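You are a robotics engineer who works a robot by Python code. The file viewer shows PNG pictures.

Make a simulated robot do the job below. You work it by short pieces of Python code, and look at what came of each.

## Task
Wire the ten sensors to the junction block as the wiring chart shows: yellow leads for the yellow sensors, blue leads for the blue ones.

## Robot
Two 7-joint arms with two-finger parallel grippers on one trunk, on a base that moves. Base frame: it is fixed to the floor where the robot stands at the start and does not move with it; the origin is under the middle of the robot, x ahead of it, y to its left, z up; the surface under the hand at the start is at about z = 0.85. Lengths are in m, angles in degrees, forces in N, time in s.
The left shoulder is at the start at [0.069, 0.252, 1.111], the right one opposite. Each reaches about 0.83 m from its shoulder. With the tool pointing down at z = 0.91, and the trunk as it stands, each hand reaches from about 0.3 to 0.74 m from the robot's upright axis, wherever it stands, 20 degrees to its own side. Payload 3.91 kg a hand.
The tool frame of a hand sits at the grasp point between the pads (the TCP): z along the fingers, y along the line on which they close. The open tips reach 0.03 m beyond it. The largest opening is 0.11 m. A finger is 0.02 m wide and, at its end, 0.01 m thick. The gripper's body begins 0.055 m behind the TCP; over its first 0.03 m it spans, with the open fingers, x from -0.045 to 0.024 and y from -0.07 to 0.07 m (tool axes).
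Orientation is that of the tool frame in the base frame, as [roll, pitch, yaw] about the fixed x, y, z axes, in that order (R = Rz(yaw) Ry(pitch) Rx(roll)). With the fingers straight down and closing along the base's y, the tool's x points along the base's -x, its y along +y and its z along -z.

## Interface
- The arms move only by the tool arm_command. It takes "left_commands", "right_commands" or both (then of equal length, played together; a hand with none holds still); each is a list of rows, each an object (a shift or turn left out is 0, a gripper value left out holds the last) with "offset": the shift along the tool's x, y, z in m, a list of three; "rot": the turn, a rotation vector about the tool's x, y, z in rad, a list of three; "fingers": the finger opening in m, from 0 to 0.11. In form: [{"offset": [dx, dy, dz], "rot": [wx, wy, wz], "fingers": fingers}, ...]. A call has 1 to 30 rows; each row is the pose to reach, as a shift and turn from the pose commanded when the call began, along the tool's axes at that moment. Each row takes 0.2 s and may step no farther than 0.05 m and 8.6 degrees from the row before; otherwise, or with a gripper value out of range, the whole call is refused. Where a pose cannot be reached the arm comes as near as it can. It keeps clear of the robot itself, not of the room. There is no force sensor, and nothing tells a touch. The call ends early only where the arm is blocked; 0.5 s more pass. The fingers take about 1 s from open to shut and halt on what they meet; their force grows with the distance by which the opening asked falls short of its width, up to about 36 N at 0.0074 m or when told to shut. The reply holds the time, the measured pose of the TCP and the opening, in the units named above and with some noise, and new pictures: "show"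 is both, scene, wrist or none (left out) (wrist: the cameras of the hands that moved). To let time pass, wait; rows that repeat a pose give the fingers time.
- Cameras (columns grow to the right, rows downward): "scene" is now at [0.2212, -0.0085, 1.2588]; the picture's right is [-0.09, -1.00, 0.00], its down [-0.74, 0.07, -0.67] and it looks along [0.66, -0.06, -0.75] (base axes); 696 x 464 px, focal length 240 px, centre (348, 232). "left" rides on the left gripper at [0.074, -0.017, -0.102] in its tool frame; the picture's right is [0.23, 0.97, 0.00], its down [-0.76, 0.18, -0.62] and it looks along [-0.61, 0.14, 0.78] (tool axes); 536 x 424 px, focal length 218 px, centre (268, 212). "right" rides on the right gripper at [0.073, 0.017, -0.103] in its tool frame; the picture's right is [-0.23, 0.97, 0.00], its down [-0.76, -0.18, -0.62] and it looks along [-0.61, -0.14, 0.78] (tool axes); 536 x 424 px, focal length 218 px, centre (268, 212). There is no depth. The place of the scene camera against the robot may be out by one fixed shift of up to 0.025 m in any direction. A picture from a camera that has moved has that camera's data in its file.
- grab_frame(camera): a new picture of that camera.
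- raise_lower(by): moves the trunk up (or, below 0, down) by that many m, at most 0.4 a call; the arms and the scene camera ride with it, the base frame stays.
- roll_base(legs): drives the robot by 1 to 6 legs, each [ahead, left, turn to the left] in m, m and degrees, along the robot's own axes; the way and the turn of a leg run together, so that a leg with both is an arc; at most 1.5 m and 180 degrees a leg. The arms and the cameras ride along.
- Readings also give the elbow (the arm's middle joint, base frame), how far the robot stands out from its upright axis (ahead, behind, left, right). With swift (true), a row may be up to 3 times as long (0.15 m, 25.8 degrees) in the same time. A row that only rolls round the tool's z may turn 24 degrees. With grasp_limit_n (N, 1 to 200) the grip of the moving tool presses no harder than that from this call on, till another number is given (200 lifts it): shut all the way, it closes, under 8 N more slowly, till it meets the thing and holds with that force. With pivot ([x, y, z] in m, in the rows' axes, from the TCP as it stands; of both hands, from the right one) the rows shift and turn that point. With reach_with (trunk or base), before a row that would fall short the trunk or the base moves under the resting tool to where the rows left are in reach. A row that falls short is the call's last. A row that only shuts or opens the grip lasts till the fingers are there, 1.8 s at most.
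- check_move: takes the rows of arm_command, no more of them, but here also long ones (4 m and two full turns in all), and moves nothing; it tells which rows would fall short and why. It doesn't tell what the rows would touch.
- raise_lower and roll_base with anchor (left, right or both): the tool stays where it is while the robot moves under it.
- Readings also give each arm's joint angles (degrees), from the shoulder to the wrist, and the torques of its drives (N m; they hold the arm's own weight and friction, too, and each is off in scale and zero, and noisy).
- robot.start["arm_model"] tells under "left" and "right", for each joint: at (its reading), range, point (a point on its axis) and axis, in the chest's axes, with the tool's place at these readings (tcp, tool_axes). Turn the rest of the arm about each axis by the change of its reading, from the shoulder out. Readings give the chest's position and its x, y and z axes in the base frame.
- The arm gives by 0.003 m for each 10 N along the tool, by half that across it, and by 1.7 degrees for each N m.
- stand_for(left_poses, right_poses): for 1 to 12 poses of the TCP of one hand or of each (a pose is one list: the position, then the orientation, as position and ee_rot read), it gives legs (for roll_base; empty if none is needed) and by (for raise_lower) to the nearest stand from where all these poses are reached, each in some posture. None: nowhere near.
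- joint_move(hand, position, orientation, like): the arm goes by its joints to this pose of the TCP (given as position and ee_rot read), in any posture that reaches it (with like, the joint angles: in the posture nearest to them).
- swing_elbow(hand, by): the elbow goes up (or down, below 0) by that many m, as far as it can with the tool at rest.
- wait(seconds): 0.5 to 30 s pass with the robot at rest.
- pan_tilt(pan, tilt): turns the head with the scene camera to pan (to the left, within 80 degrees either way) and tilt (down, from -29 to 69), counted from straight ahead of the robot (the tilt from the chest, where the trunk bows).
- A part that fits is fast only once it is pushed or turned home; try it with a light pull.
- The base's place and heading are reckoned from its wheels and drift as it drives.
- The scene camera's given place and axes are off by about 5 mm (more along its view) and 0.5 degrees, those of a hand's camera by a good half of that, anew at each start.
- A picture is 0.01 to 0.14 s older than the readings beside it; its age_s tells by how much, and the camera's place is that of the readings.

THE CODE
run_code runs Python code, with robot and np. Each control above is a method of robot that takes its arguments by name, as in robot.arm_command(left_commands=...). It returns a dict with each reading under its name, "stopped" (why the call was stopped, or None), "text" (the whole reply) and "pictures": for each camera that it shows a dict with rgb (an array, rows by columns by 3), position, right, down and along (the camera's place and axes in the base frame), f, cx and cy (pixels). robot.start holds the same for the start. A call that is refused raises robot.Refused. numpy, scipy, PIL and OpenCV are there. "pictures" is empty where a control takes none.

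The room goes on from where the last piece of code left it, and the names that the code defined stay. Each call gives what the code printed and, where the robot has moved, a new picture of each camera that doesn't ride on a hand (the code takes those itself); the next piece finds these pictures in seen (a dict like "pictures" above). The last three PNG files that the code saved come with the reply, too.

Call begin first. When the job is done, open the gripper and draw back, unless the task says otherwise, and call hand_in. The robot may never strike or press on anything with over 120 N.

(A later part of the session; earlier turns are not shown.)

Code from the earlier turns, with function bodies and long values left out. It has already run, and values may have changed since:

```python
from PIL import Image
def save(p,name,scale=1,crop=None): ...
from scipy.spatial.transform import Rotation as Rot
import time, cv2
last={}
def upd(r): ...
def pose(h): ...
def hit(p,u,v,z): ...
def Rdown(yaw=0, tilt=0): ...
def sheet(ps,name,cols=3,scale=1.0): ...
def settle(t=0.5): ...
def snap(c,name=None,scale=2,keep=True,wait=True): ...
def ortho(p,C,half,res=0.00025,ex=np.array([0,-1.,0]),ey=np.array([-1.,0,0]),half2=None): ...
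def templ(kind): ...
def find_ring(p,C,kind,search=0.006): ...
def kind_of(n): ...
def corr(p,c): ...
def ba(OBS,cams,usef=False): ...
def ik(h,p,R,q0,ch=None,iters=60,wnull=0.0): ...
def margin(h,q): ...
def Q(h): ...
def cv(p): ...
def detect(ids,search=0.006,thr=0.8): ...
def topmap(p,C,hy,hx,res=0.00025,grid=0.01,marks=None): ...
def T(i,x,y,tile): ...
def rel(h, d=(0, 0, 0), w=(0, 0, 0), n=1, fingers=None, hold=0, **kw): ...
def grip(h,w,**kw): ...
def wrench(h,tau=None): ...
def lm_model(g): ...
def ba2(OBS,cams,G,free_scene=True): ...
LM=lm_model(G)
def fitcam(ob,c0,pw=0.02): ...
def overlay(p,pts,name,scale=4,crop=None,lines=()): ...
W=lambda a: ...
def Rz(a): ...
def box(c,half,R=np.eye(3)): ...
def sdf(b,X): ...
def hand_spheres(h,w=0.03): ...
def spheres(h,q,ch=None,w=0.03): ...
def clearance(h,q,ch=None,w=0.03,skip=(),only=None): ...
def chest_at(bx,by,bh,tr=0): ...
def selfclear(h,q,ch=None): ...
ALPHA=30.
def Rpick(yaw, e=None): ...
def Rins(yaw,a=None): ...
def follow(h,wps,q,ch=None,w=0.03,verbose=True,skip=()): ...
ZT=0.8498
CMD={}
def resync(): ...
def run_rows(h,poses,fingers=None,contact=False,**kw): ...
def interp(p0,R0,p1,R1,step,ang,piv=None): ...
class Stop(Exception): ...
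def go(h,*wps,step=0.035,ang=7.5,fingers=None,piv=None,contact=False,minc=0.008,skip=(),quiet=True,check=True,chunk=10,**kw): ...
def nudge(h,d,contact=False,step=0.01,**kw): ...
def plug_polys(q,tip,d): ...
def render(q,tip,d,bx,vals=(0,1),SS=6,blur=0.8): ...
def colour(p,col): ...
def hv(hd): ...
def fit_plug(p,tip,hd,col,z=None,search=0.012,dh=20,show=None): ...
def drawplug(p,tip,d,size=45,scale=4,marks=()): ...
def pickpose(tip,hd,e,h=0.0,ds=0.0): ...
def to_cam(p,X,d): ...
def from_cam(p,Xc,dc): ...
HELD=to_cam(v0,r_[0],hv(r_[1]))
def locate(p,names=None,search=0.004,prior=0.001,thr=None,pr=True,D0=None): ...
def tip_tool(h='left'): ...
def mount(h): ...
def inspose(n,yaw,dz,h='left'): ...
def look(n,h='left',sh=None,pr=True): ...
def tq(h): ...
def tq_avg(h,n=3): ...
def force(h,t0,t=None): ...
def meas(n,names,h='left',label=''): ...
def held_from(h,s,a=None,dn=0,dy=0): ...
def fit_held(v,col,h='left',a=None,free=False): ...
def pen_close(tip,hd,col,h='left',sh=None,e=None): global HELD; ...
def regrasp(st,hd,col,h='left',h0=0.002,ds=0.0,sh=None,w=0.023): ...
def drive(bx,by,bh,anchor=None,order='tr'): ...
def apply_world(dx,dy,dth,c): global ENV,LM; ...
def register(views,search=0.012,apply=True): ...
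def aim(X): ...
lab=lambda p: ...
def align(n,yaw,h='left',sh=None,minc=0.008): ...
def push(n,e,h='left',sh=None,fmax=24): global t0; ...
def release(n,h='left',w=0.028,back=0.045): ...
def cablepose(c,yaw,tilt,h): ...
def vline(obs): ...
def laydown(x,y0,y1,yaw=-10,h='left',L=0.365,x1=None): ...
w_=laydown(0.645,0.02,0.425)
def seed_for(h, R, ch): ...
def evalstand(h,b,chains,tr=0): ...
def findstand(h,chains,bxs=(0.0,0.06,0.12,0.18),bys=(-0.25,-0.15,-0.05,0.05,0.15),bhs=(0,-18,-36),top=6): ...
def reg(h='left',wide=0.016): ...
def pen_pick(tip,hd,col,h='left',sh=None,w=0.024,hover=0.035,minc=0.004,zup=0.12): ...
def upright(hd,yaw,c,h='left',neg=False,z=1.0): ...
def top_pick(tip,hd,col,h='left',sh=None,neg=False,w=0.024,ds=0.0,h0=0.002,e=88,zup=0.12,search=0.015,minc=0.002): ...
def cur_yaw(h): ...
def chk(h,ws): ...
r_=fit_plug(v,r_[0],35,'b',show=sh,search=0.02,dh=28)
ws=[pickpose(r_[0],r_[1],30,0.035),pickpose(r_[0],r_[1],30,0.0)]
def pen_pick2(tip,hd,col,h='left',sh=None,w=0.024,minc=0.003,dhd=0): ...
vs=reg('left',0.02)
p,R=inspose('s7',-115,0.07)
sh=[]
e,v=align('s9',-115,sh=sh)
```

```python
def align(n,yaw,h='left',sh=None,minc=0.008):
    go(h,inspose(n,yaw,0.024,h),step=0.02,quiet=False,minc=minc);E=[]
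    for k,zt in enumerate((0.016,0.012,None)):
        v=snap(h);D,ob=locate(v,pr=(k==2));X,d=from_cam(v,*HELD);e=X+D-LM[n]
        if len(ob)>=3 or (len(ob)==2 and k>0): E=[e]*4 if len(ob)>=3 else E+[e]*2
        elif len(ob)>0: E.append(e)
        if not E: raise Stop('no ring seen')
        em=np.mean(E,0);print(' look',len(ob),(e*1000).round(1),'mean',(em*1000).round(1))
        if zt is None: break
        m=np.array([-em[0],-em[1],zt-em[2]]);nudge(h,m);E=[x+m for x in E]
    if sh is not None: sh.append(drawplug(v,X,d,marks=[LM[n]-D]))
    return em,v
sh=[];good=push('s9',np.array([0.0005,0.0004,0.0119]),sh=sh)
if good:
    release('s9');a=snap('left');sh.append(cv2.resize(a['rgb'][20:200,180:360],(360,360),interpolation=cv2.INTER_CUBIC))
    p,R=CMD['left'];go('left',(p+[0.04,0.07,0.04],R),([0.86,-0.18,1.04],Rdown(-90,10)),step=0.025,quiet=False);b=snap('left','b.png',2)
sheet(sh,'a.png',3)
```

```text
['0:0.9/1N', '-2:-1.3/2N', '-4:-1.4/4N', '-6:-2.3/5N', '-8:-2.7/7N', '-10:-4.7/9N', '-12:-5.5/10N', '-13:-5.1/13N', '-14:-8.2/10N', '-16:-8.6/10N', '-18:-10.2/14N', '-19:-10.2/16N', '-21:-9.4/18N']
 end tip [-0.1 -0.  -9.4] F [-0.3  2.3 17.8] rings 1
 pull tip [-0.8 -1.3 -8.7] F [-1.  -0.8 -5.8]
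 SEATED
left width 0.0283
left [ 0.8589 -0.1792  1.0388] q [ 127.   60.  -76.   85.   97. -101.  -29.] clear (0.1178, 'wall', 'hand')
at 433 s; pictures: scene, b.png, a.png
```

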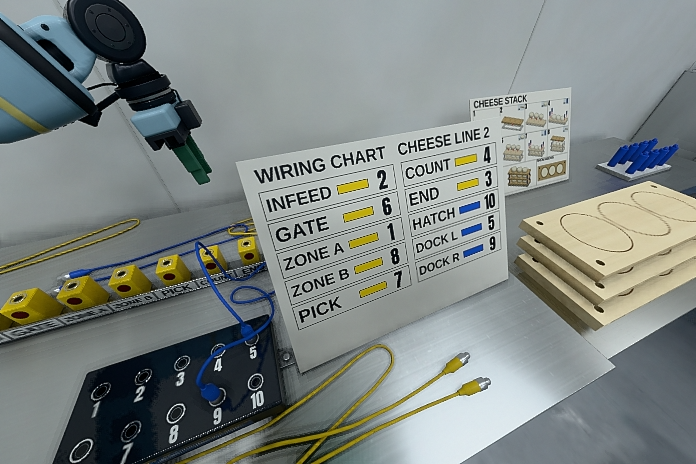

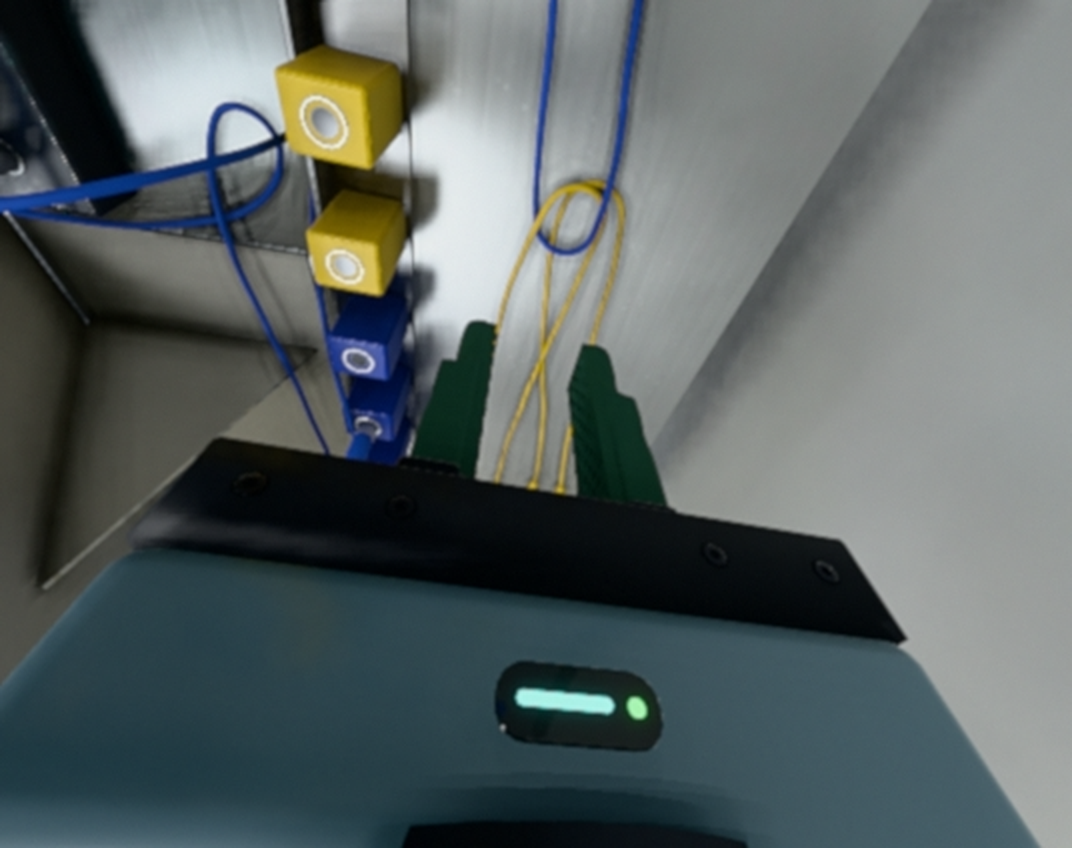

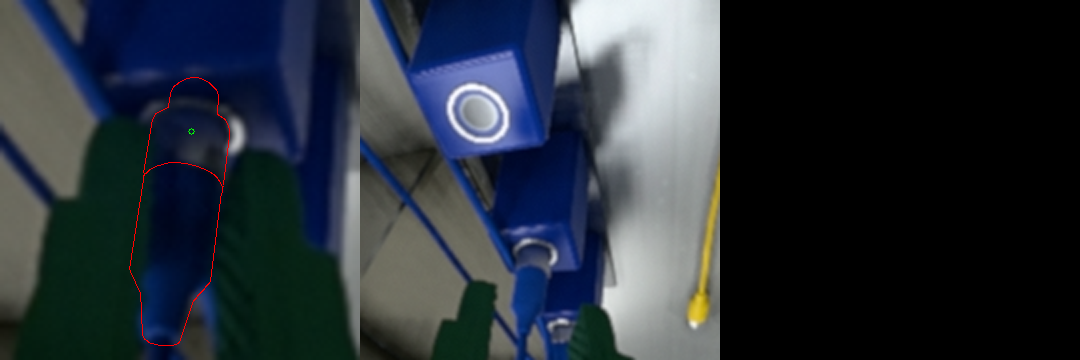

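```python
go('left',([0.88,-0.20,0.98],Rdown(-40,0)),([0.89,-0.21,0.93],Rdown(0,0)),quiet=False,fingers=0.03)
v=snap('left');go('left',([0.93,-0.21,0.93],Rdown(0,0)));v1=snap('left')
sheet([topmap(x,[0.88,-0.21,0.854],0.07,0.05,0.0002,0.01) for x in(v,v1)],'a.png',2)
```

```text
left [ 0.8902 -0.2101  0.929 ] q [118.  51. -83.  75.  88. -95.  58.] clear (0.0667, 'table', 'hand')
at 438 s; pictures: scene, a.png
```

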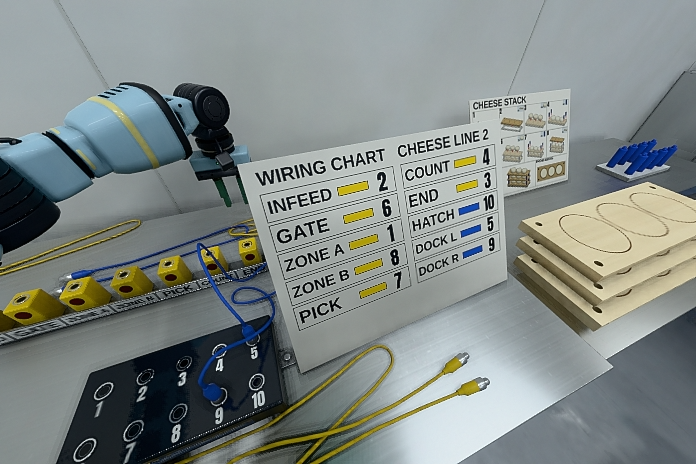

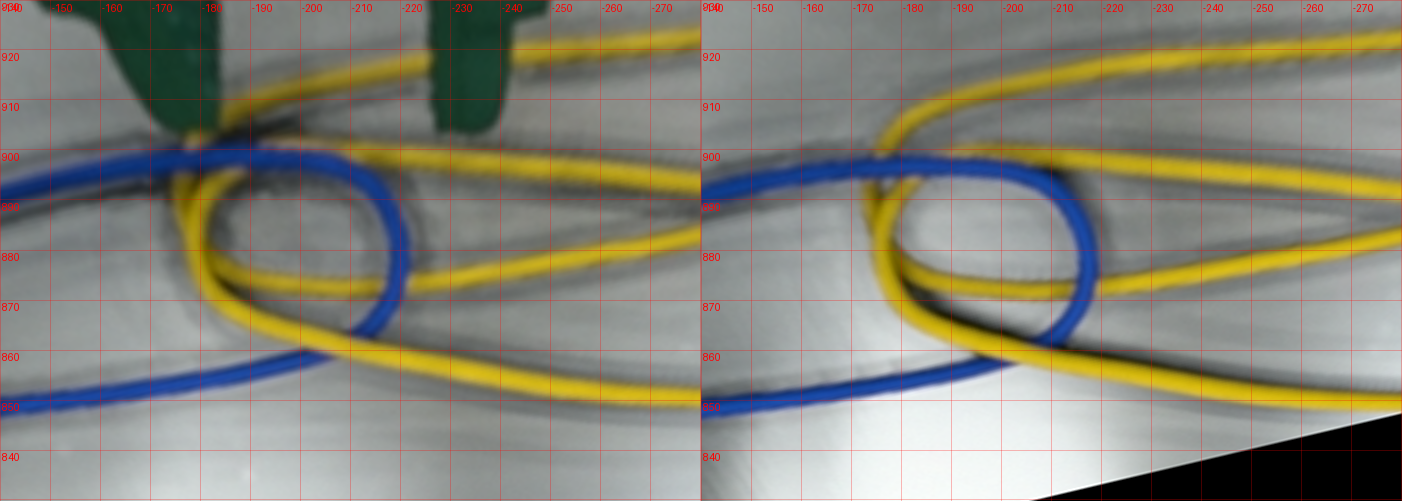

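```python
c=[0.885,-0.2165]
go('left',cablepose(c,0,0,0.03),fingers=0.018)
go('left',cablepose(c,0,0,0.003),step=0.01,skip=['table'],minc=0.003)
grip('left',0.0);nudge('left',[0,0,0.015]);a=snap('left')
go('left',([0.885,-0.24,0.98],Rdown(0,10)),step=0.015);b=snap('left')
go('left',([0.88,-0.25,1.12],Rdown(0,25)),step=0.02,quiet=False);s=snap('scene')
go('left',([0.88,-0.23,1.29],Rdown(0,45)),step=0.02,quiet=False)
sheet([a['rgb'][:280],b['rgb'][:280],s['rgb'][20:300,:536]],'a.png',3,1)
```

```text
left width 0.0027
left [ 0.8797 -0.2496  1.1212] q [ 134.   47.  -79.   85.   74. -104.   68.] clear (0.0762, 'chart', 'hand')
left [ 0.88   -0.2287  1.2905] q [ 150.   42.  -77.   80.   63. -108.   58.] clear (0.1559, 'wall', 'hand')
at 449 s; pictures: scene, a.png
```

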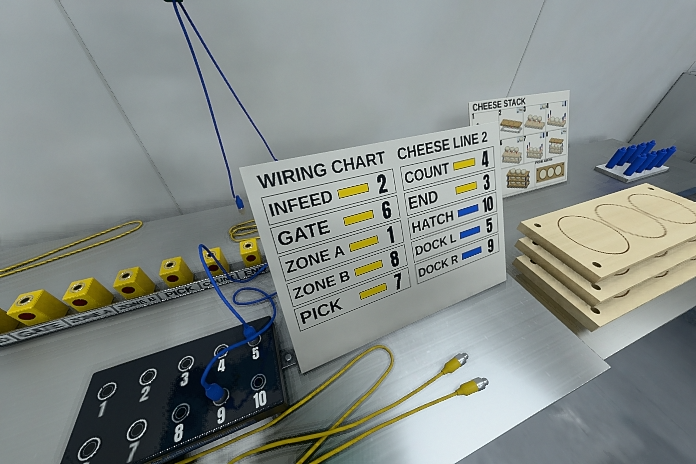

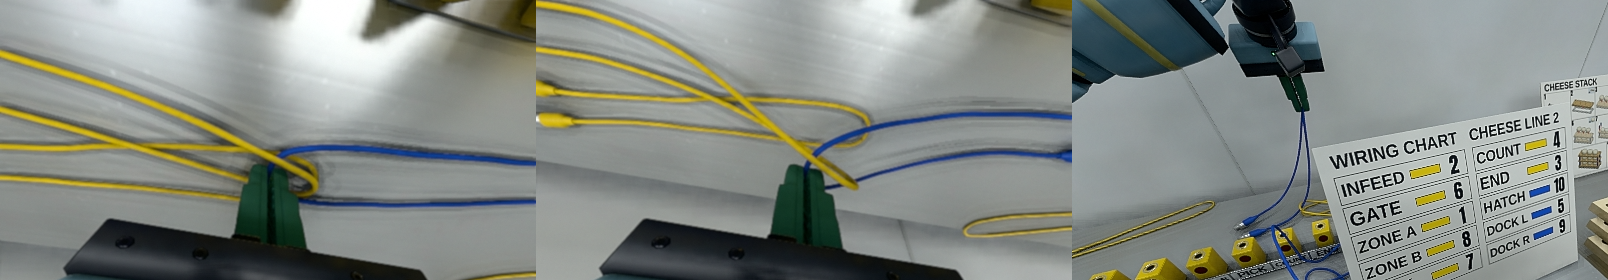

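```python
go('left',([0.89,-0.12,1.32],Rdown(0,45)),step=0.02,quiet=False)
a=snap('left');sheet([a['rgb'][:280]],'a.png',1,1.8)
```

```text
left [ 0.8886 -0.1218  1.3197] q [ 154.   54.  -75.   82.   64. -110.   47.] clear (0.1421, 'wall', 'hand')
at 455 s; pictures: scene, a.png
```

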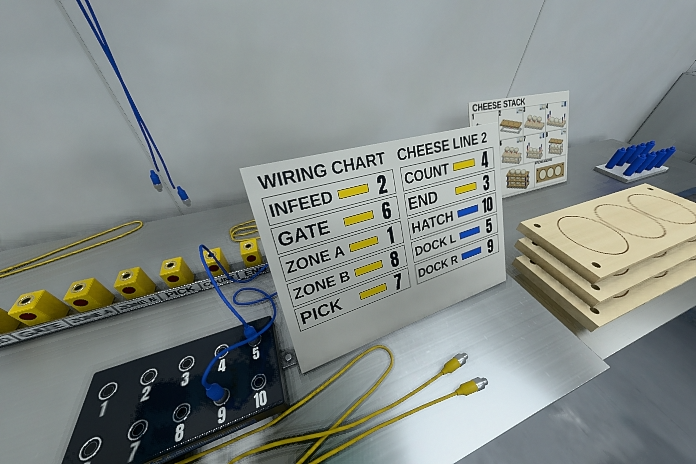

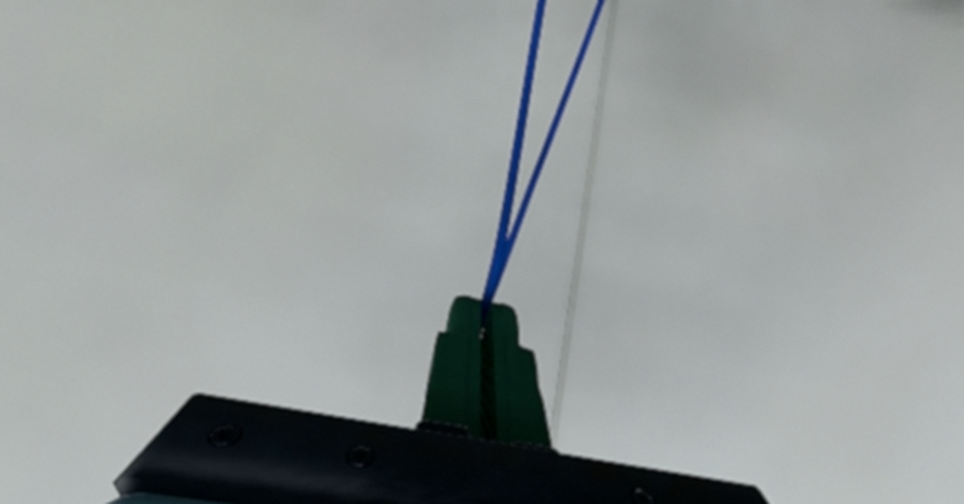

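```python
go('left',([0.86,0.02,1.36],Rdown(-5,55)),([0.72,0.10,1.36],Rdown(-15,58)),step=0.025,quiet=False)
drive(0.03,-0.05,-5,'left','rt');upd(robot.pan_tilt(pan=12,tilt=38));vs=reg(None,0.02)
def laydown(x,y0,y1,yaw0=-30,yaw1=0,L=0.365,x1=None):
    x1=x if x1 is None else x1;wps=[]
    for th in np.arange(0,86,12):
        t=np.radians(th);tilt=55-50*th/84;R=Rdown(yaw0+(yaw1-yaw0)*th/84,tilt)
        f=np.array([x+(x1-x)*np.sin(t),y0+(y1-y0)*(0.75*np.sin(t)/np.sin(np.radians(84))+0.25*th/84),ZT+0.004+(L-0.004)*np.cos(t)*(1 if th<80 else 0.35)])
        wps.append((f-R@[0,0,0.028],R))
    return wps
w_=laydown(0.645,0.01,0.425)
_=follow('left',[(w_[0][0]+[0,0,0.05],w_[0][1])]+w_,Q('left'),w=0.004)
```

```text
Traceback (most recent call last):
  File "code73", line 2, in <module>
    go('left',([0.86,0.02,1.36],Rdown(-5,55)),([0.72,0.10,1.36],Rdown(-15,58)),step=0.025,quiet=False)
    ~~^^^^^^^^^^^^^^^^^^^^^^^^^^^^^^^^^^^^^^^^^^^^^^^^^^^^^^^^^^^^^^^^^^^^^^^^^^^^^^^^^^^^^^^^^^^^^^^^
  File "code31", line 45, in go
    if 'every row' not in t: raise Stop(t)
                             ^^^^^^^^^^^^^
Stop: left hand would fall short: row 1, 2, 3 (row 1: joint 1, 6 at its end (1 is at the shoulder); short by 0.007 m and 0.0 degrees; another posture of the arm reaches the last pose; with reach_with the robot looks for a place from which the rows are in reach)
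at 460 s; pictures: scene
```

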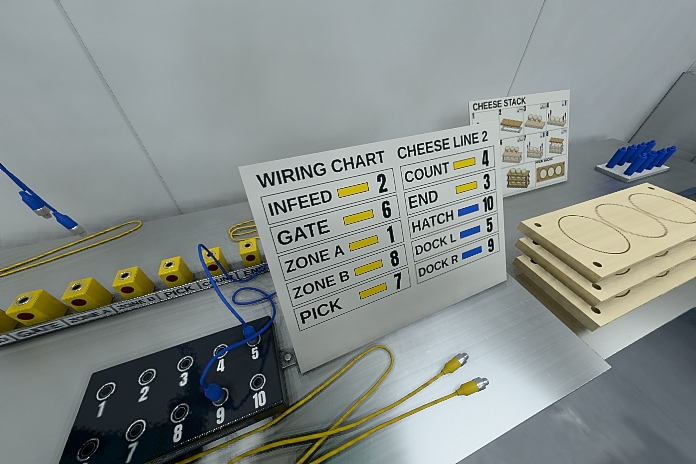

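```python
print(CMD['left'][0],Q('left'))
go('left',([0.76,0.08,1.34],Rdown(-20,72)),step=0.025,quiet=False)
drive(0.06,-0.05,-8,'left','rt');print(pose('left')[0],Q('left'));upd(robot.pan_tilt(pan=12,tilt=38));vs=reg(None,0.02)
def laydown(x,y0,y1,yaw0=-30,yaw1=0,L=0.365,x1=None):
    x1=x if x1 is None else x1;wps=[]
    for th in np.arange(0,86,12):
        t=np.radians(th);tilt=60-55*th/84;R=Rdown(yaw0+(yaw1-yaw0)*th/84,tilt)
        f=np.array([x+(x1-x)*np.sin(t),y0+(y1-y0)*(0.75*np.sin(t)/np.sin(np.radians(84))+0.25*th/84),ZT+0.004+(L-0.004)*np.cos(t)*(1 if th<80 else 0.35)])
        wps.append((f-R@[0,0,0.028],R))
    return wps
w_=laydown(0.645,0.01,0.425)
_=follow('left',[(w_[0][0]+[0,0,0.05],w_[0][1])]+w_,Q('left'),w=0.004)
```

```text
[0.7801 0.066  1.36  ] [ 165.3   78.9  -62.   100.4   71.8 -115.2   27.3]
left [0.7593 0.0816 1.3409] q [152.  96. -52. 114.  81. -93.  23.] clear (0.1639, 'block', 'upper')
base [0.0581, -0.0505, -8.4] stopped: None []
[0.7645 0.0698 1.3374] [139.   37.4 -65.1  81.5  61.3 -67.1  33.4]
register [ 2.04 -6.24 -0.66 -0.05  0.14 -0.26] [('sp1', 0.0), ('sp2', 0.1), ('sp3', 0.1), ('sp4', 0.0), ('sp6', 0.0), ('sp7', 0.0), ('sp8', 0.0), ('sp10', 0.1), ('ss2', 0.0), ('ss3', 0.1), ('ss4', 0.1), ('ss5', 0.1), ('ss6', 0.1)]
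[0.624 0.022 1.279] True (0.2229, 'table', 'upper') 31 0.139 [139.  43. -63. 108.  73. -81.  46.]
[0.624 0.022 1.229] True (0.2166, 'table', 'upper') 29 0.131 [134.  46. -65. 115.  69. -78.  49.]
[0.625 0.099 1.224] True (0.2172, 'table', 'upper') 30 0.153 [135.  54. -63. 113.  79. -84.  42.]
[0.627 0.174 1.204] True (0.2162, 'table', 'upper') 26 0.201 [135.  62. -64. 111.  84. -89.  36.]
[0.629 0.243 1.168] True (0.2131, 'table', 'upper') 23 0.236 [133.  69. -65. 108.  87. -92.  30.]
[0.632 0.305 1.12 ] True (0.2066, 'table', 'upper') 21 0.269 [129.  74. -68. 104.  88. -94.  25.]
[0.635 0.357 1.06 ] True (0.1979, 'table', 'upper') 21 0.305 [124.  77. -71.  99.  87. -93.  21.]
[0.639 0.397 0.993] True (0.1306, 'table', 'hand') 23 0.332 [119.  78. -76.  93.  86. -91.  18.]
[0.643 0.425 0.895] True (0.0329, 'table', 'hand') 26 0.337 [111.  76. -81.  84.  86. -85.  16.]
at 476 s; pictures: scene
```

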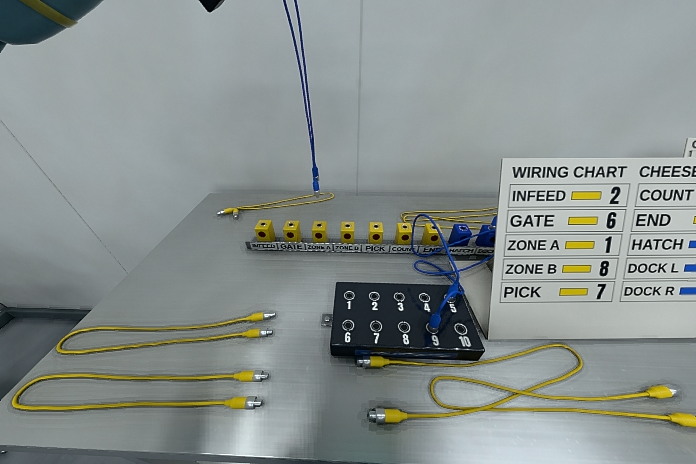

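```python
go('left',(w_[0][0]+[0,0.03,0.11],w_[0][1]),(w_[0][0]+[0,0.02,0.03],w_[0][1]),step=0.02);settle(1.0);a=snap('scene')
go('left',*w_[1:5],step=0.02,skip=['table']);b=snap('scene')
go('left',*w_[5:],step=0.02,skip=['table'],quiet=False)
go('left',cablepose([0.645,0.425],0,5,0.004),step=0.01,skip=['table'])
grip('left',0.024);nudge('left',[0,0,0.06],step=0.02)
go('left',([0.62,0.3,1.05],Rdown(30,0)))
s=snap('scene');sheet([a['rgb'][100:380,:450],b['rgb'][100:380,:450]],'a.png',2,1.3)
Image.fromarray(topmap(s,[0.62,0.12,0.856],0.34,0.16,0.0006,0.05)).save('b.png')
```

```text
left [0.6413 0.4255 0.896 ] q [112.  76. -82.  84.  87. -85.  17.] clear (0.0323, 'table', 'hand')
left width 0.0239
at 499 s; pictures: scene, a.png, b.png
```

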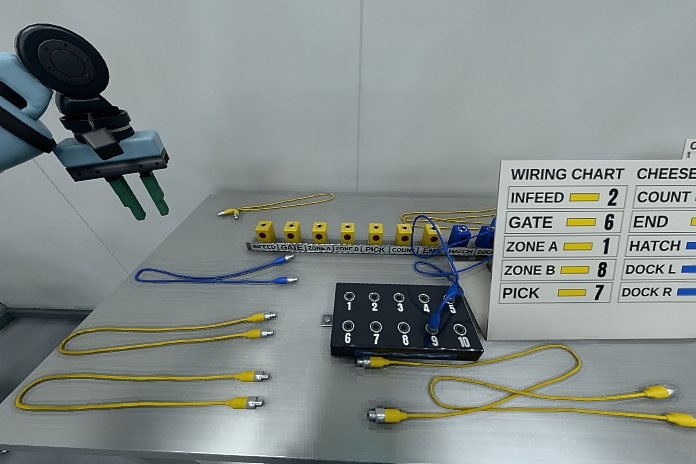

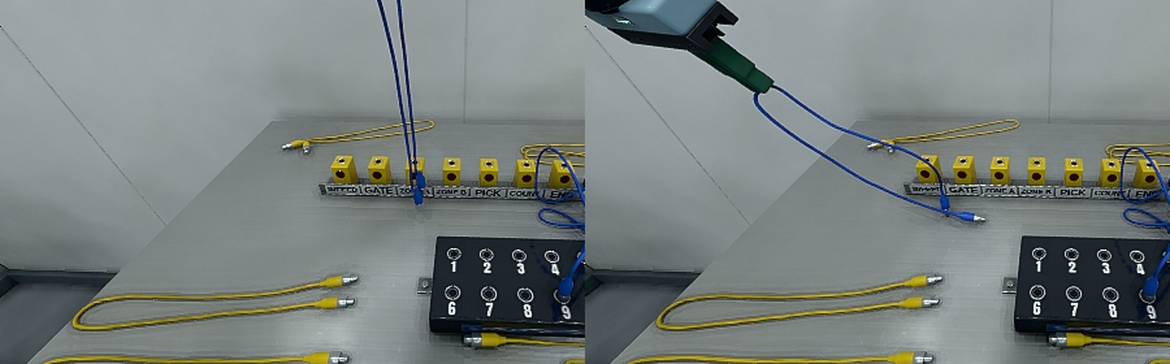

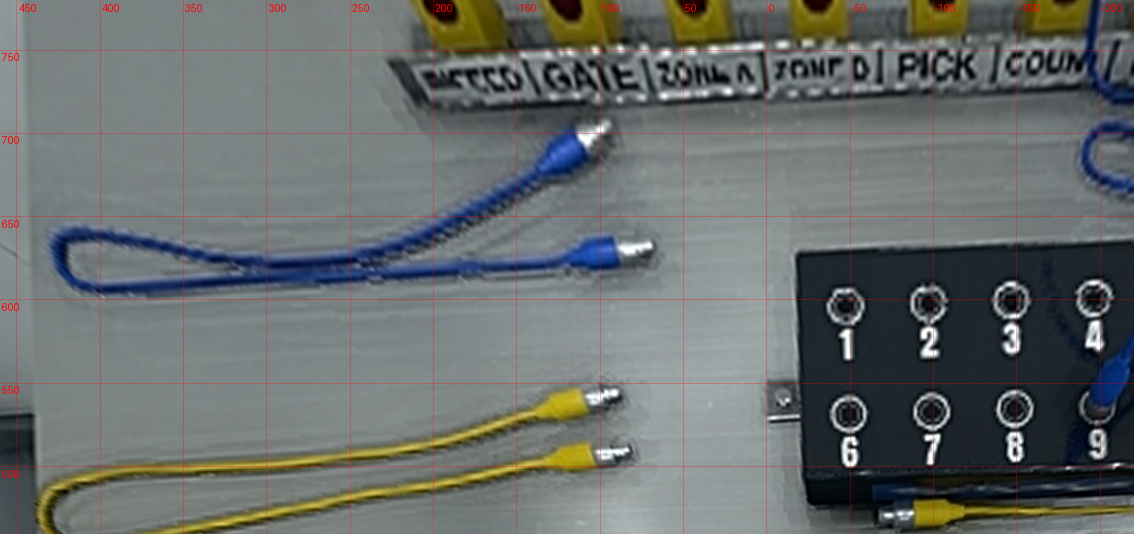

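```python
rA=fit_plug(s,[0.63,0.068],-85,'b');print(rA)
for yaw in(0,-15):
    print(yaw);findstand('left',[(95,[pickpose(rA[0],rA[1],30)]),(yaw,[inspose('p10',yaw,0.04),inspose('p10',yaw,-0.01)])],bxs=(-0.12,-0.06,0,0.06),bys=(-0.3,-0.2,-0.1,0),top=3)
```

```text
(array([0.6329, 0.0687, 0.857 ]), np.float64(-79.13812058945203), 0.51, 0.122)
0
0.8 (-0.06, -0.1, -18) [ 85.  67. -66.  72. 142. -57.  96.] [128.  15. -96.  94.  68. -90.  97.] [123.  15. -99.  94.  64. -86. 100.]
0.77 (-0.12, -0.1, -18) [ 89.  54. -58.  49. 133. -69.  94.] [127.  15. -96.  82.  68. -85.  87.] [123.  14. -99.  82.  64. -81.  90.]
0.62 (0, -0.1, -18) [ 86.  78. -76.  89. 148. -47.  94.] [129.  14. -96. 104.  70. -94. 108.] [125.  14. -99. 104.  65. -91. 110.]
-15
0.94 (-0.12, -0.1, -18) [ 89.  54. -58.  49. 133. -69.  94.] [125.  20. -94.  87.  67. -79.  73.] [121.  20. -96.  87.  63. -76.  76.]
0.89 (-0.06, -0.1, -18) [ 85.  67. -66.  72. 142. -57.  96.] [126.  21. -93.  99.  66. -84.  83.] [121.  20. -97.  99.  61. -81.  86.]
0.7 (0, -0.2, 0) [ 90.  48. -62.  58. 131. -73.  94.] [126.  14. -92. 107.  67. -82.  81.] [121.  14. -96. 107.  61. -79.  83.]
at 499 s; pictures: none, as the robot has not moved
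```

```python
drive(-0.05,-0.12,-13);upd(robot.pan_tilt(pan=12,tilt=38));vs=reg(None,0.016)
sh=[];v0=pen_pick(rA[0],-83,'b',sh=sh)
upright(-83,-8,[0.56,-0.06,1.03]);a=snap('scene')
p,R=inspose('p10',-8,0.09);go('left',(p+[-0.03,0.06,0],R),(p+[-0.02,0,0],R),inspose('p10',-8,0.05),step=0.025,quiet=False)
v=snap('left');sh.append(cv2.resize(v['rgb'][10:250,150:390],(360,360),interpolation=cv2.INTER_CUBIC))
sheet(sh,'a.png',4)
```

```text
base [-0.0463, -0.1193, -12.8] stopped: None []
register [ 0.55  1.22  0.08 -0.01 -0.03 -0.07] [('sp1', 0.1), ('sp2', 0.0), ('sp3', 0.1), ('sp6', 0.1), ('sp7', 0.1), ('sp8', 0.1), ('sp10', 0.1)]
left [0.6274 0.1189 0.9079] q [ 89.  60. -59.  67. 134. -68. 100.] clear (0.0436, 'sensors', 'hand')
(array([0.6312, 0.0697, 0.857 ]), np.float64(-82.26321629052414), 0.83, 0.103)
(array([0.632 , 0.0699, 0.857 ]), np.float64(-79.43368114536335), 0.75, 0.085)
left width 0.0132
held s 28.9 0.183 z 0.873
left [ 0.5594 -0.061   1.0306] q [129.  42. -85. 107.  72. -88.  70.] clear (0.1303, 'block', 'hand')
left [ 0.504  -0.2315  0.9871] q [124.  14. -89.  97.  65. -90.  87.] clear (0.077, 'chart', 'hand')
at 523 s; pictures: scene, a.png
```

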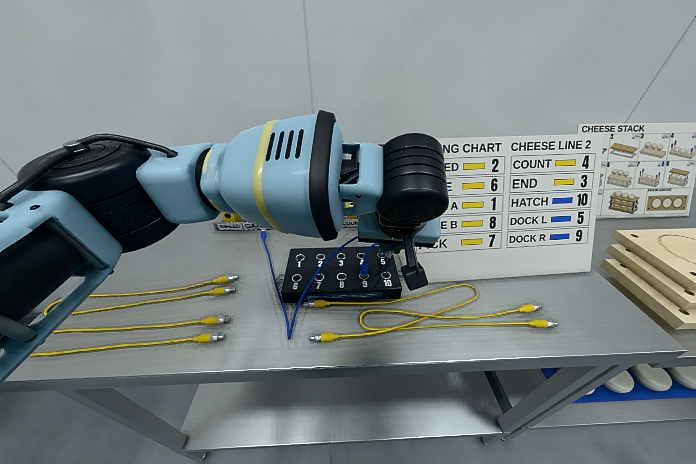

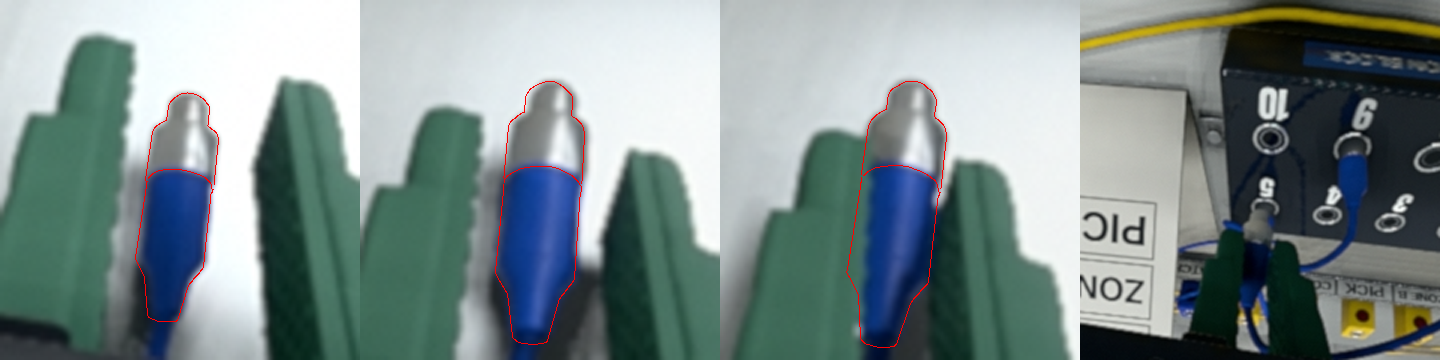

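```python
def insert(n,yaw,h='left',sh=None,minc=0.008,w=0.026):
    for attempt in range(2):
        e,v=align(n,yaw,h,sh,minc)
        good=push(n,e,h,sh)
        if good: break
        raise Stop('not seated')
    release(n,h,w);a=snap(h)
    if sh is not None: sh.append(cv2.resize(a['rgb'][10:210,168:368],(360,360),interpolation=cv2.INTER_CUBIC))
sh=[];insert('p10',-8,sh=sh)
p,R=CMD['left'];go('left',(p+[-0.04,0.0,0.08],R),([0.45,0.1,1.12],Rdown(-20,20)),step=0.025,quiet=False)
sheet(sh,'a.png',3);s=snap('scene');save(s,'b.png',4,(170,190,480,360))
```

```text
left [ 0.5036 -0.2314  0.9594] q [122.  15. -90.  98.  62. -89.  88.] clear (0.0616, 'block', 'hand')
 look 4 [ 1.4 -0.1 23.9] mean [ 1.4 -0.1 23.9]
 look 3 [-0.  -0.1 15.6] mean [-0.  -0.1 15.6]
 rings ['p7 0.83 0.1', 'p8 0.90 0.1', 'p10 0.83 0.2'] D [ 1.3 -0.1 -0.1]
 look 3 [-0.1  0.9 12.6] mean [-0.1  0.9 12.6]
['0:-0.2/-0N', '-2:-1.9/1N', '-4:-2.8/3N', '-6:-3.1/6N', '-8:-4.1/8N', '-10:-5.1/10N', '-12:-5.6/12N', '-13:-8.5/9N', '-14:-9.5/9N', '-16:-9.6/12N', '-18:-9.7/16N', '-19:-9.7/17N']
 end tip [ 0.2 -0.4 -9.7] F [ 1.8  1.9 17.4] rings 2
 pull tip [ 0.5 -0.2 -9.8] F [ 3.4 -1.4 -4.3]
 SEATED
left width 0.0265
left [0.4494 0.1003 1.1204] q [ 131.   69.  -67.  122.   98. -103.   46.] clear (0.2369, 'table', 'fore')
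at 543 s; pictures: scene, a.png, b.png
```

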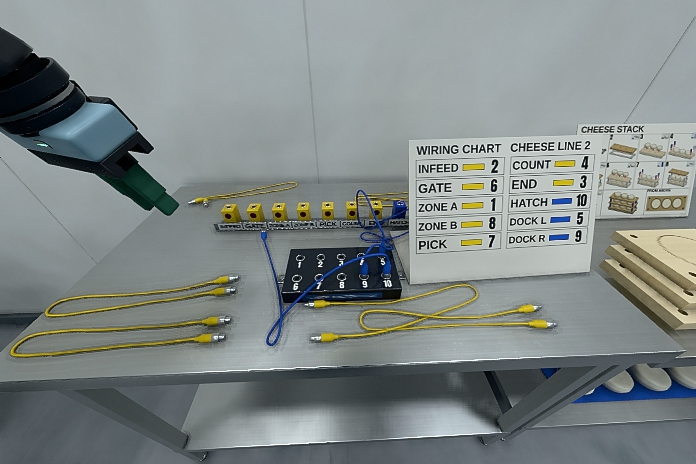

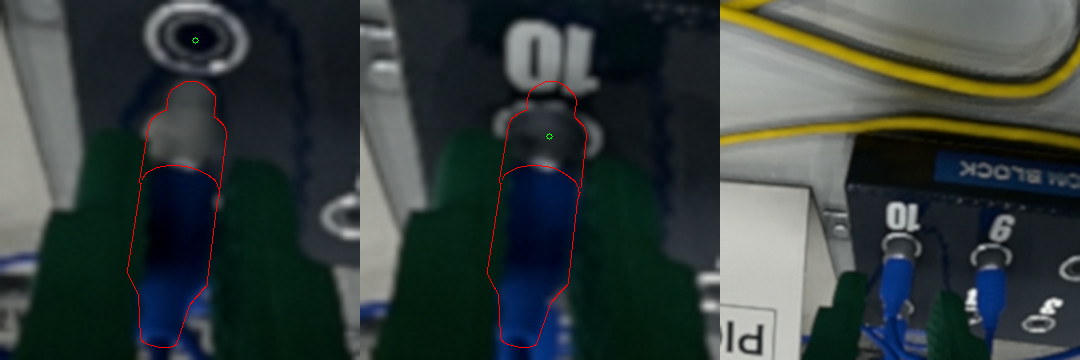

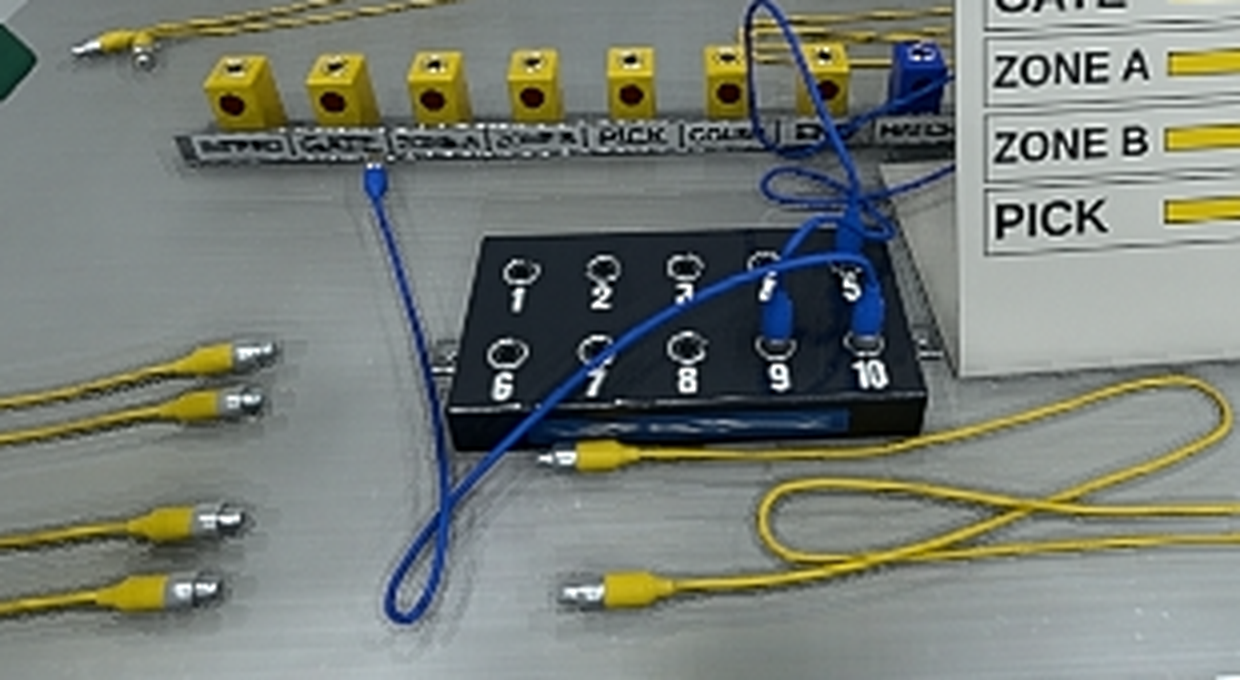

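```python
print(hit(cv(s),170+374/4,190+165/4,.857),hit(cv(s),170+377/4,190+197/4,.857))
rA=fit_plug(s,hit(cv(s),170+374/4,190+162/4,.857),10,'b');print(rA)
o=findstand('left',[(-170,[pickpose(rA[0],10,60,0.1),pickpose(rA[0],10,30)]),(-115,[([0.70,0,1.03],Rins(-115))])],bxs=(0,0.06,0.12),bys=(-0.25,-0.15,-0.05,0.05),bhs=(0,-15),top=4)
```

```text
[0.7114 0.0791 0.857 ] [0.6766 0.0677 0.857 ]
(array([0.7197, 0.081 , 0.857 ]), np.float64(16.90460096093823), 0.59, 0.113)
0.86 (0.12, -0.05, 0) [126.  31. -92. 108.  66. -88. -93.] [ 114.   28. -111.  117.   17.  -91.  -68.] [118.  18. -72.  66. 110. -94. -64.]
0.84 (0.06, -0.05, -15) [124.  51. -90. 111.  64. -90. -96.] [ 110.   48. -106.  120.   14.  -90.  -71.] [118.  37. -72.  69. 111. -94. -65.]
0.84 (0.06, 0.05, -15) [126.  34. -93. 101.  66. -91. -88.] [ 116.   29. -112.  110.   24.  -94.  -63.] [119.  23. -71.  59. 107. -92. -61.]
0.72 (0.12, -0.15, 0) [ 123.   47.  -89.  114.   65.  -86. -103.] [ 107.   48. -104.  124.    9.  -82.  -78.] [118.  31. -73.  70. 113. -97. -71.]
at 543 s; pictures: none, as the robot has not moved
```

```python
def goto_yaw(h,p,y1,tilt,fingers=None,**kw):
    y0=cur_yaw(h);p0,R0=CMD[h];n=max(1,int(np.ceil(abs(y1-y0)/70)));p=np.array(p,float)
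    wps=[(p0+(p-p0)*i/n,Rdown(y0+(y1-y0)*i/n,tilt if i==n else 0)) for i in range(1,n+1)]
    return go(h,*wps,fingers=fingers,**kw)
go('left',([0.5,0.15,1.06],Rdown(-30,0)))
drive(0.11,-0.05,-2);upd(robot.pan_tilt(pan=3,tilt=42));vs=reg(None,0.016)
rA=fit_plug(vs[0],rA[0],rA[1],'b');print(rA)
goto_yaw('left',pickpose(rA[0],rA[1],80,0.13)[0],rA[1]-180,-10,fingers=0.024)
go('left',pickpose(rA[0],rA[1],55,0.10),quiet=False)
sh=[];v0=pen_pick2(rA[0],rA[1],'b',sh=sh)
sheet(sh,'a.png',3)
```

```text
base [0.1078, -0.0502, -2.1] stopped: None []
register [-1.83 -2.16 -0.18  0.04  0.05 -0.07] [('sp1', 0.0), ('sp2', 0.1), ('sp3', 0.1), ('sp4', 0.0), ('sp6', 0.0), ('sp7', 0.0), ('sp8', 0.1), ('ss1', 0.1), ('ss2', 0.1), ('ss3', 0.0), ('ss4', 0.0), ('ss5', 0.0), ('ss6', 0.0)]
(array([0.719 , 0.0786, 0.857 ]), np.float64(16.578440832742405), 0.7, 0.106)
left [0.679  0.0676 0.9817] q [122.  31. -90. 108.  58. -94. -85.] clear (0.0698, 'sensors', 'hand')
left [0.6729 0.0641 0.9065] q [ 115.   27. -107.  115.   23.  -98.  -67.] clear (0.0357, 'sensors', 'hand')
(array([0.7191, 0.0789, 0.857 ]), np.float64(16.40005729989056), 0.83, 0.059)
(array([0.7207, 0.0794, 0.857 ]), np.float64(16.21928782026338), 0.83, 0.05)
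left width 0.0134
held s 27.4 0.146 z 0.874
at 561 s; pictures: scene, a.png
```

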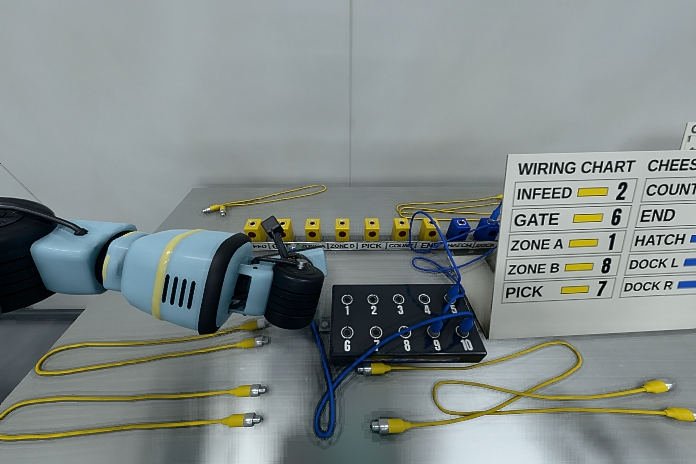

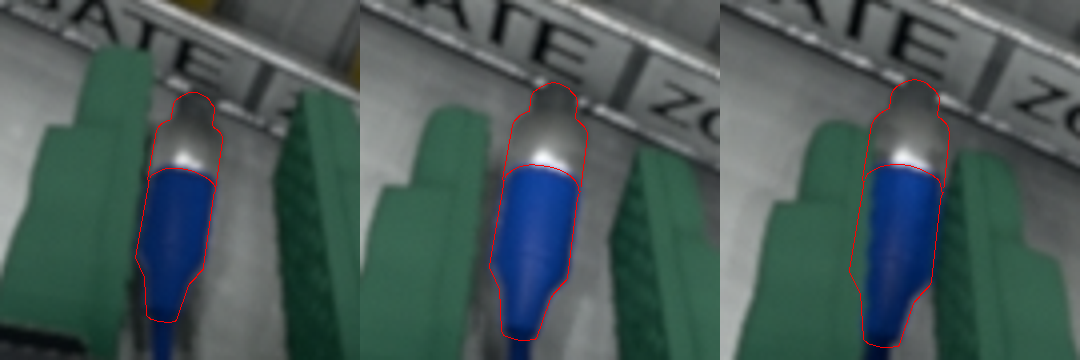

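```python
upright(16,-115,[0.76,0.12,1.04],neg=True);a=snap('scene')
go('left',([0.76,-0.03,1.04],Rins(-115)),step=0.025);b=snap('scene')
drive(0.18,-0.17,-30,'left');upd(robot.pan_tilt(pan=15,tilt=42))
vs=reg('left',0.02)
sheet([a['rgb'][100:440,200:560],b['rgb'][100:440,200:560]],'a.png',2,1.5)
```

```text
left [0.7584 0.12   1.0388] q [ 119.   21.  -69.   40.  105. -105.  -88.] clear (0.1153, 'sensors', 'hand')
base [0.1746, -0.1741, -29.4] stopped: None []
register [-1.25  6.11  0.64 -0.36  1.   -0.11  0.02 -0.06  0.52] [('sp1', 0.1), ('sp2', 0.0), ('sp3', 0.1), ('sp4', 0.1), ('sp6', 0.0), ('sp7', 0.0), ('sp8', 0.0), ('ss3', 0.1), ('ss4', 0.1), ('ss5', 0.1), ('ss7', 0.2), ('ls4', 0.2), ('ls5', 0.2), ('ls6', 0.1)]
at 578 s; pictures: scene, a.png
```

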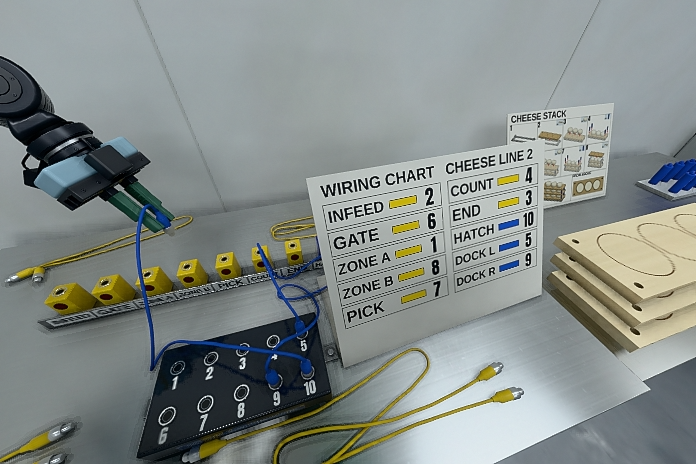

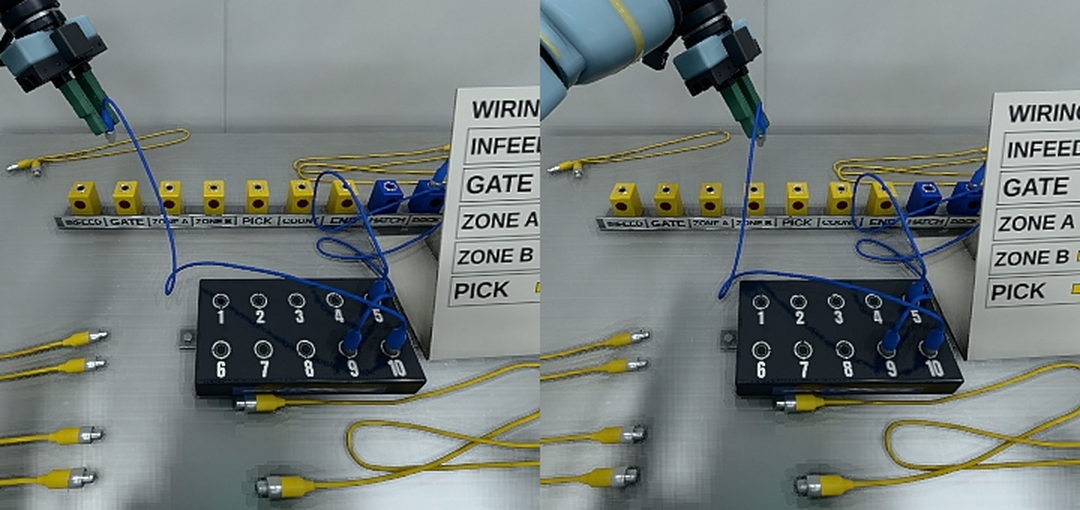

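```python
go('left',([0.90,-0.08,1.07],Rins(-105)),([0.92,-0.20,1.07],Rins(-105)),step=0.025,quiet=False);a=snap('scene')
p,R=inspose('s8',-115,0.06);go('left',(p+[0.05,0,0.02],R),(p,R),step=0.02,quiet=False)
v=snap('left');sheet([a['rgb'][120:400,:450],v['rgb'][:280]],'a.png',2,1.4)
```

```text
left [ 0.9189 -0.1992  1.0699] q [116.  37. -58.  48.  96. -99. -62.] clear (0.0418, 'wall', 'hand')
left [ 0.7692 -0.2832  1.0193] q [105.  42. -60.  88. 100. -88. -41.] clear (0.0603, 'chart', 'hand')
at 585 s; pictures: scene, a.png
```

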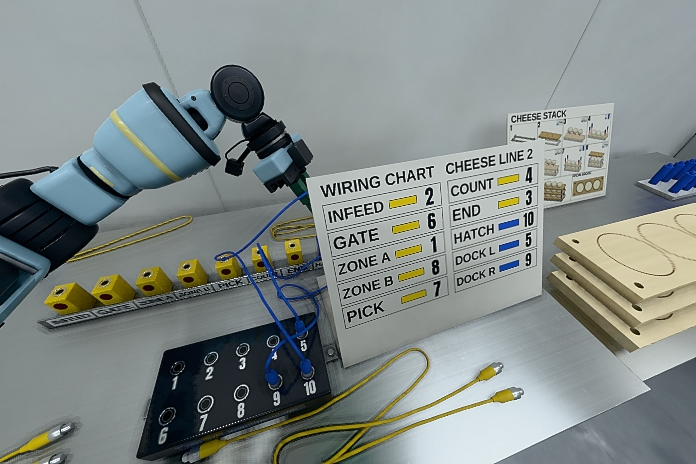

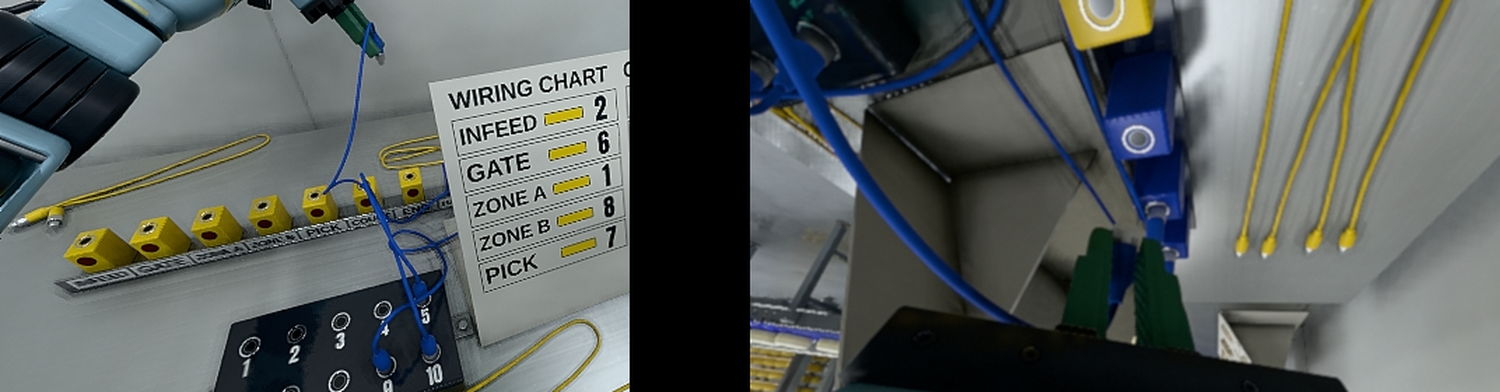

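```python
sh=[drawplug(v,*from_cam(v,*HELD))];e,v=align('s8',-115,sh=sh);sheet(sh,'a.png',2,1.3);print(last['left_grip_width'])
```

```text
left [ 0.7693 -0.2835  0.982 ] q [101.  43. -61.  89.  98. -85. -42.] clear (0.058, 'sensors', 'hand')
 look 1 [ 0.6  0.7 22.4] mean [ 0.6  0.7 22.4]
 look 1 [-0.2  1.2 16.2] mean [-0.1  0.6 16.1]
 rings ['s8 0.90 0.0'] D [ 0.8  0.9 -1.8]
 look 1 [ 0.5 -0.5 11.9] mean [ 0.2 -0.2 12. ]
0.0133
at 589 s; pictures: scene, a.png
```

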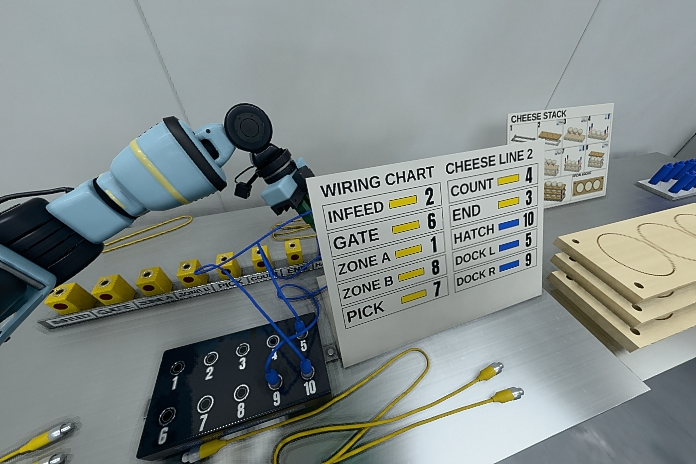

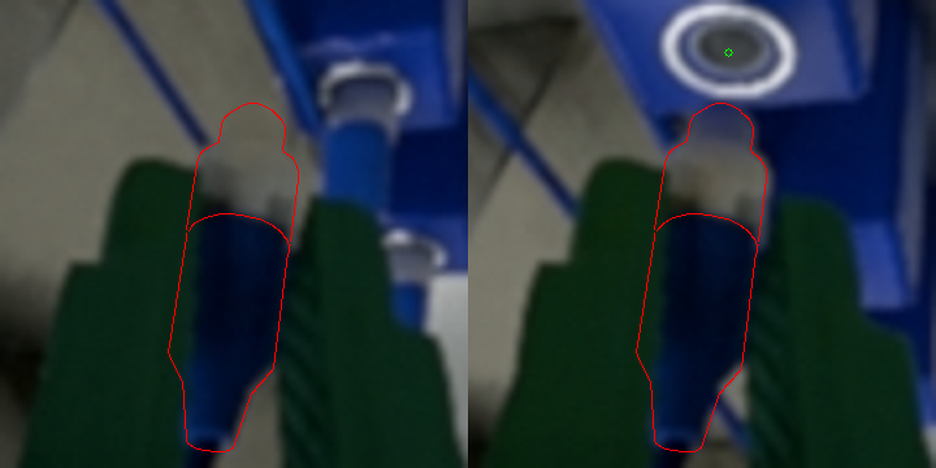

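```python
sh=[];good=push('s8',e,sh=sh)
if good:
    release('s8');a=snap('left');sh.append(cv2.resize(a['rgb'][10:210,168:368],(360,360),interpolation=cv2.INTER_CUBIC))
    p,R=CMD['left'];go('left',(p+[0.05,0.04,0.05],R),([0.88,-0.2,1.06],Rdown(-90,0)),step=0.025,quiet=False);b=snap('left')
    go('left',([0.88,-0.36,1.03],Rdown(-90,10)),step=0.025,quiet=False);c=snap('left')
    sheet([topmap(x,[0.88,-0.34,0.854],0.24,0.12,0.0005,0.05) for x in(b,c)],'b.png',1)
sheet(sh,'a.png',3)
```

```text
['0:0.1/0N', '-2:-1.0/2N', '-4:-1.3/2N', '-6:-2.2/5N', '-8:-3.2/7N', '-10:-3.7/9N', '-12:-4.7/11N', '-13:-5.3/12N', '-14:-8.1/10N', '-16:-8.8/9N', '-18:-8.8/14N', '-19:-9.6/15N', '-21:-9.1/18N']
 end tip [ 0.4 -1.9 -9.1] F [-0.5 -0.2 18. ] rings 0
 pull tip [-0.  -1.8 -9.5] F [ 0.1 -4.2 -6.6]
 SEATED
left width 0.0281
left [ 0.8812 -0.1991  1.06  ] q [ 122.   36.  -74.   63.   84. -108.  -34.] clear (0.0969, 'wall', 'hand')
left [ 0.8804 -0.3579  1.0309] q [121.  11. -70.  33.  81. -96. -39.] clear (0.0689, 'chart', 'fore')
at 606 s; pictures: scene, b.png, a.png
```

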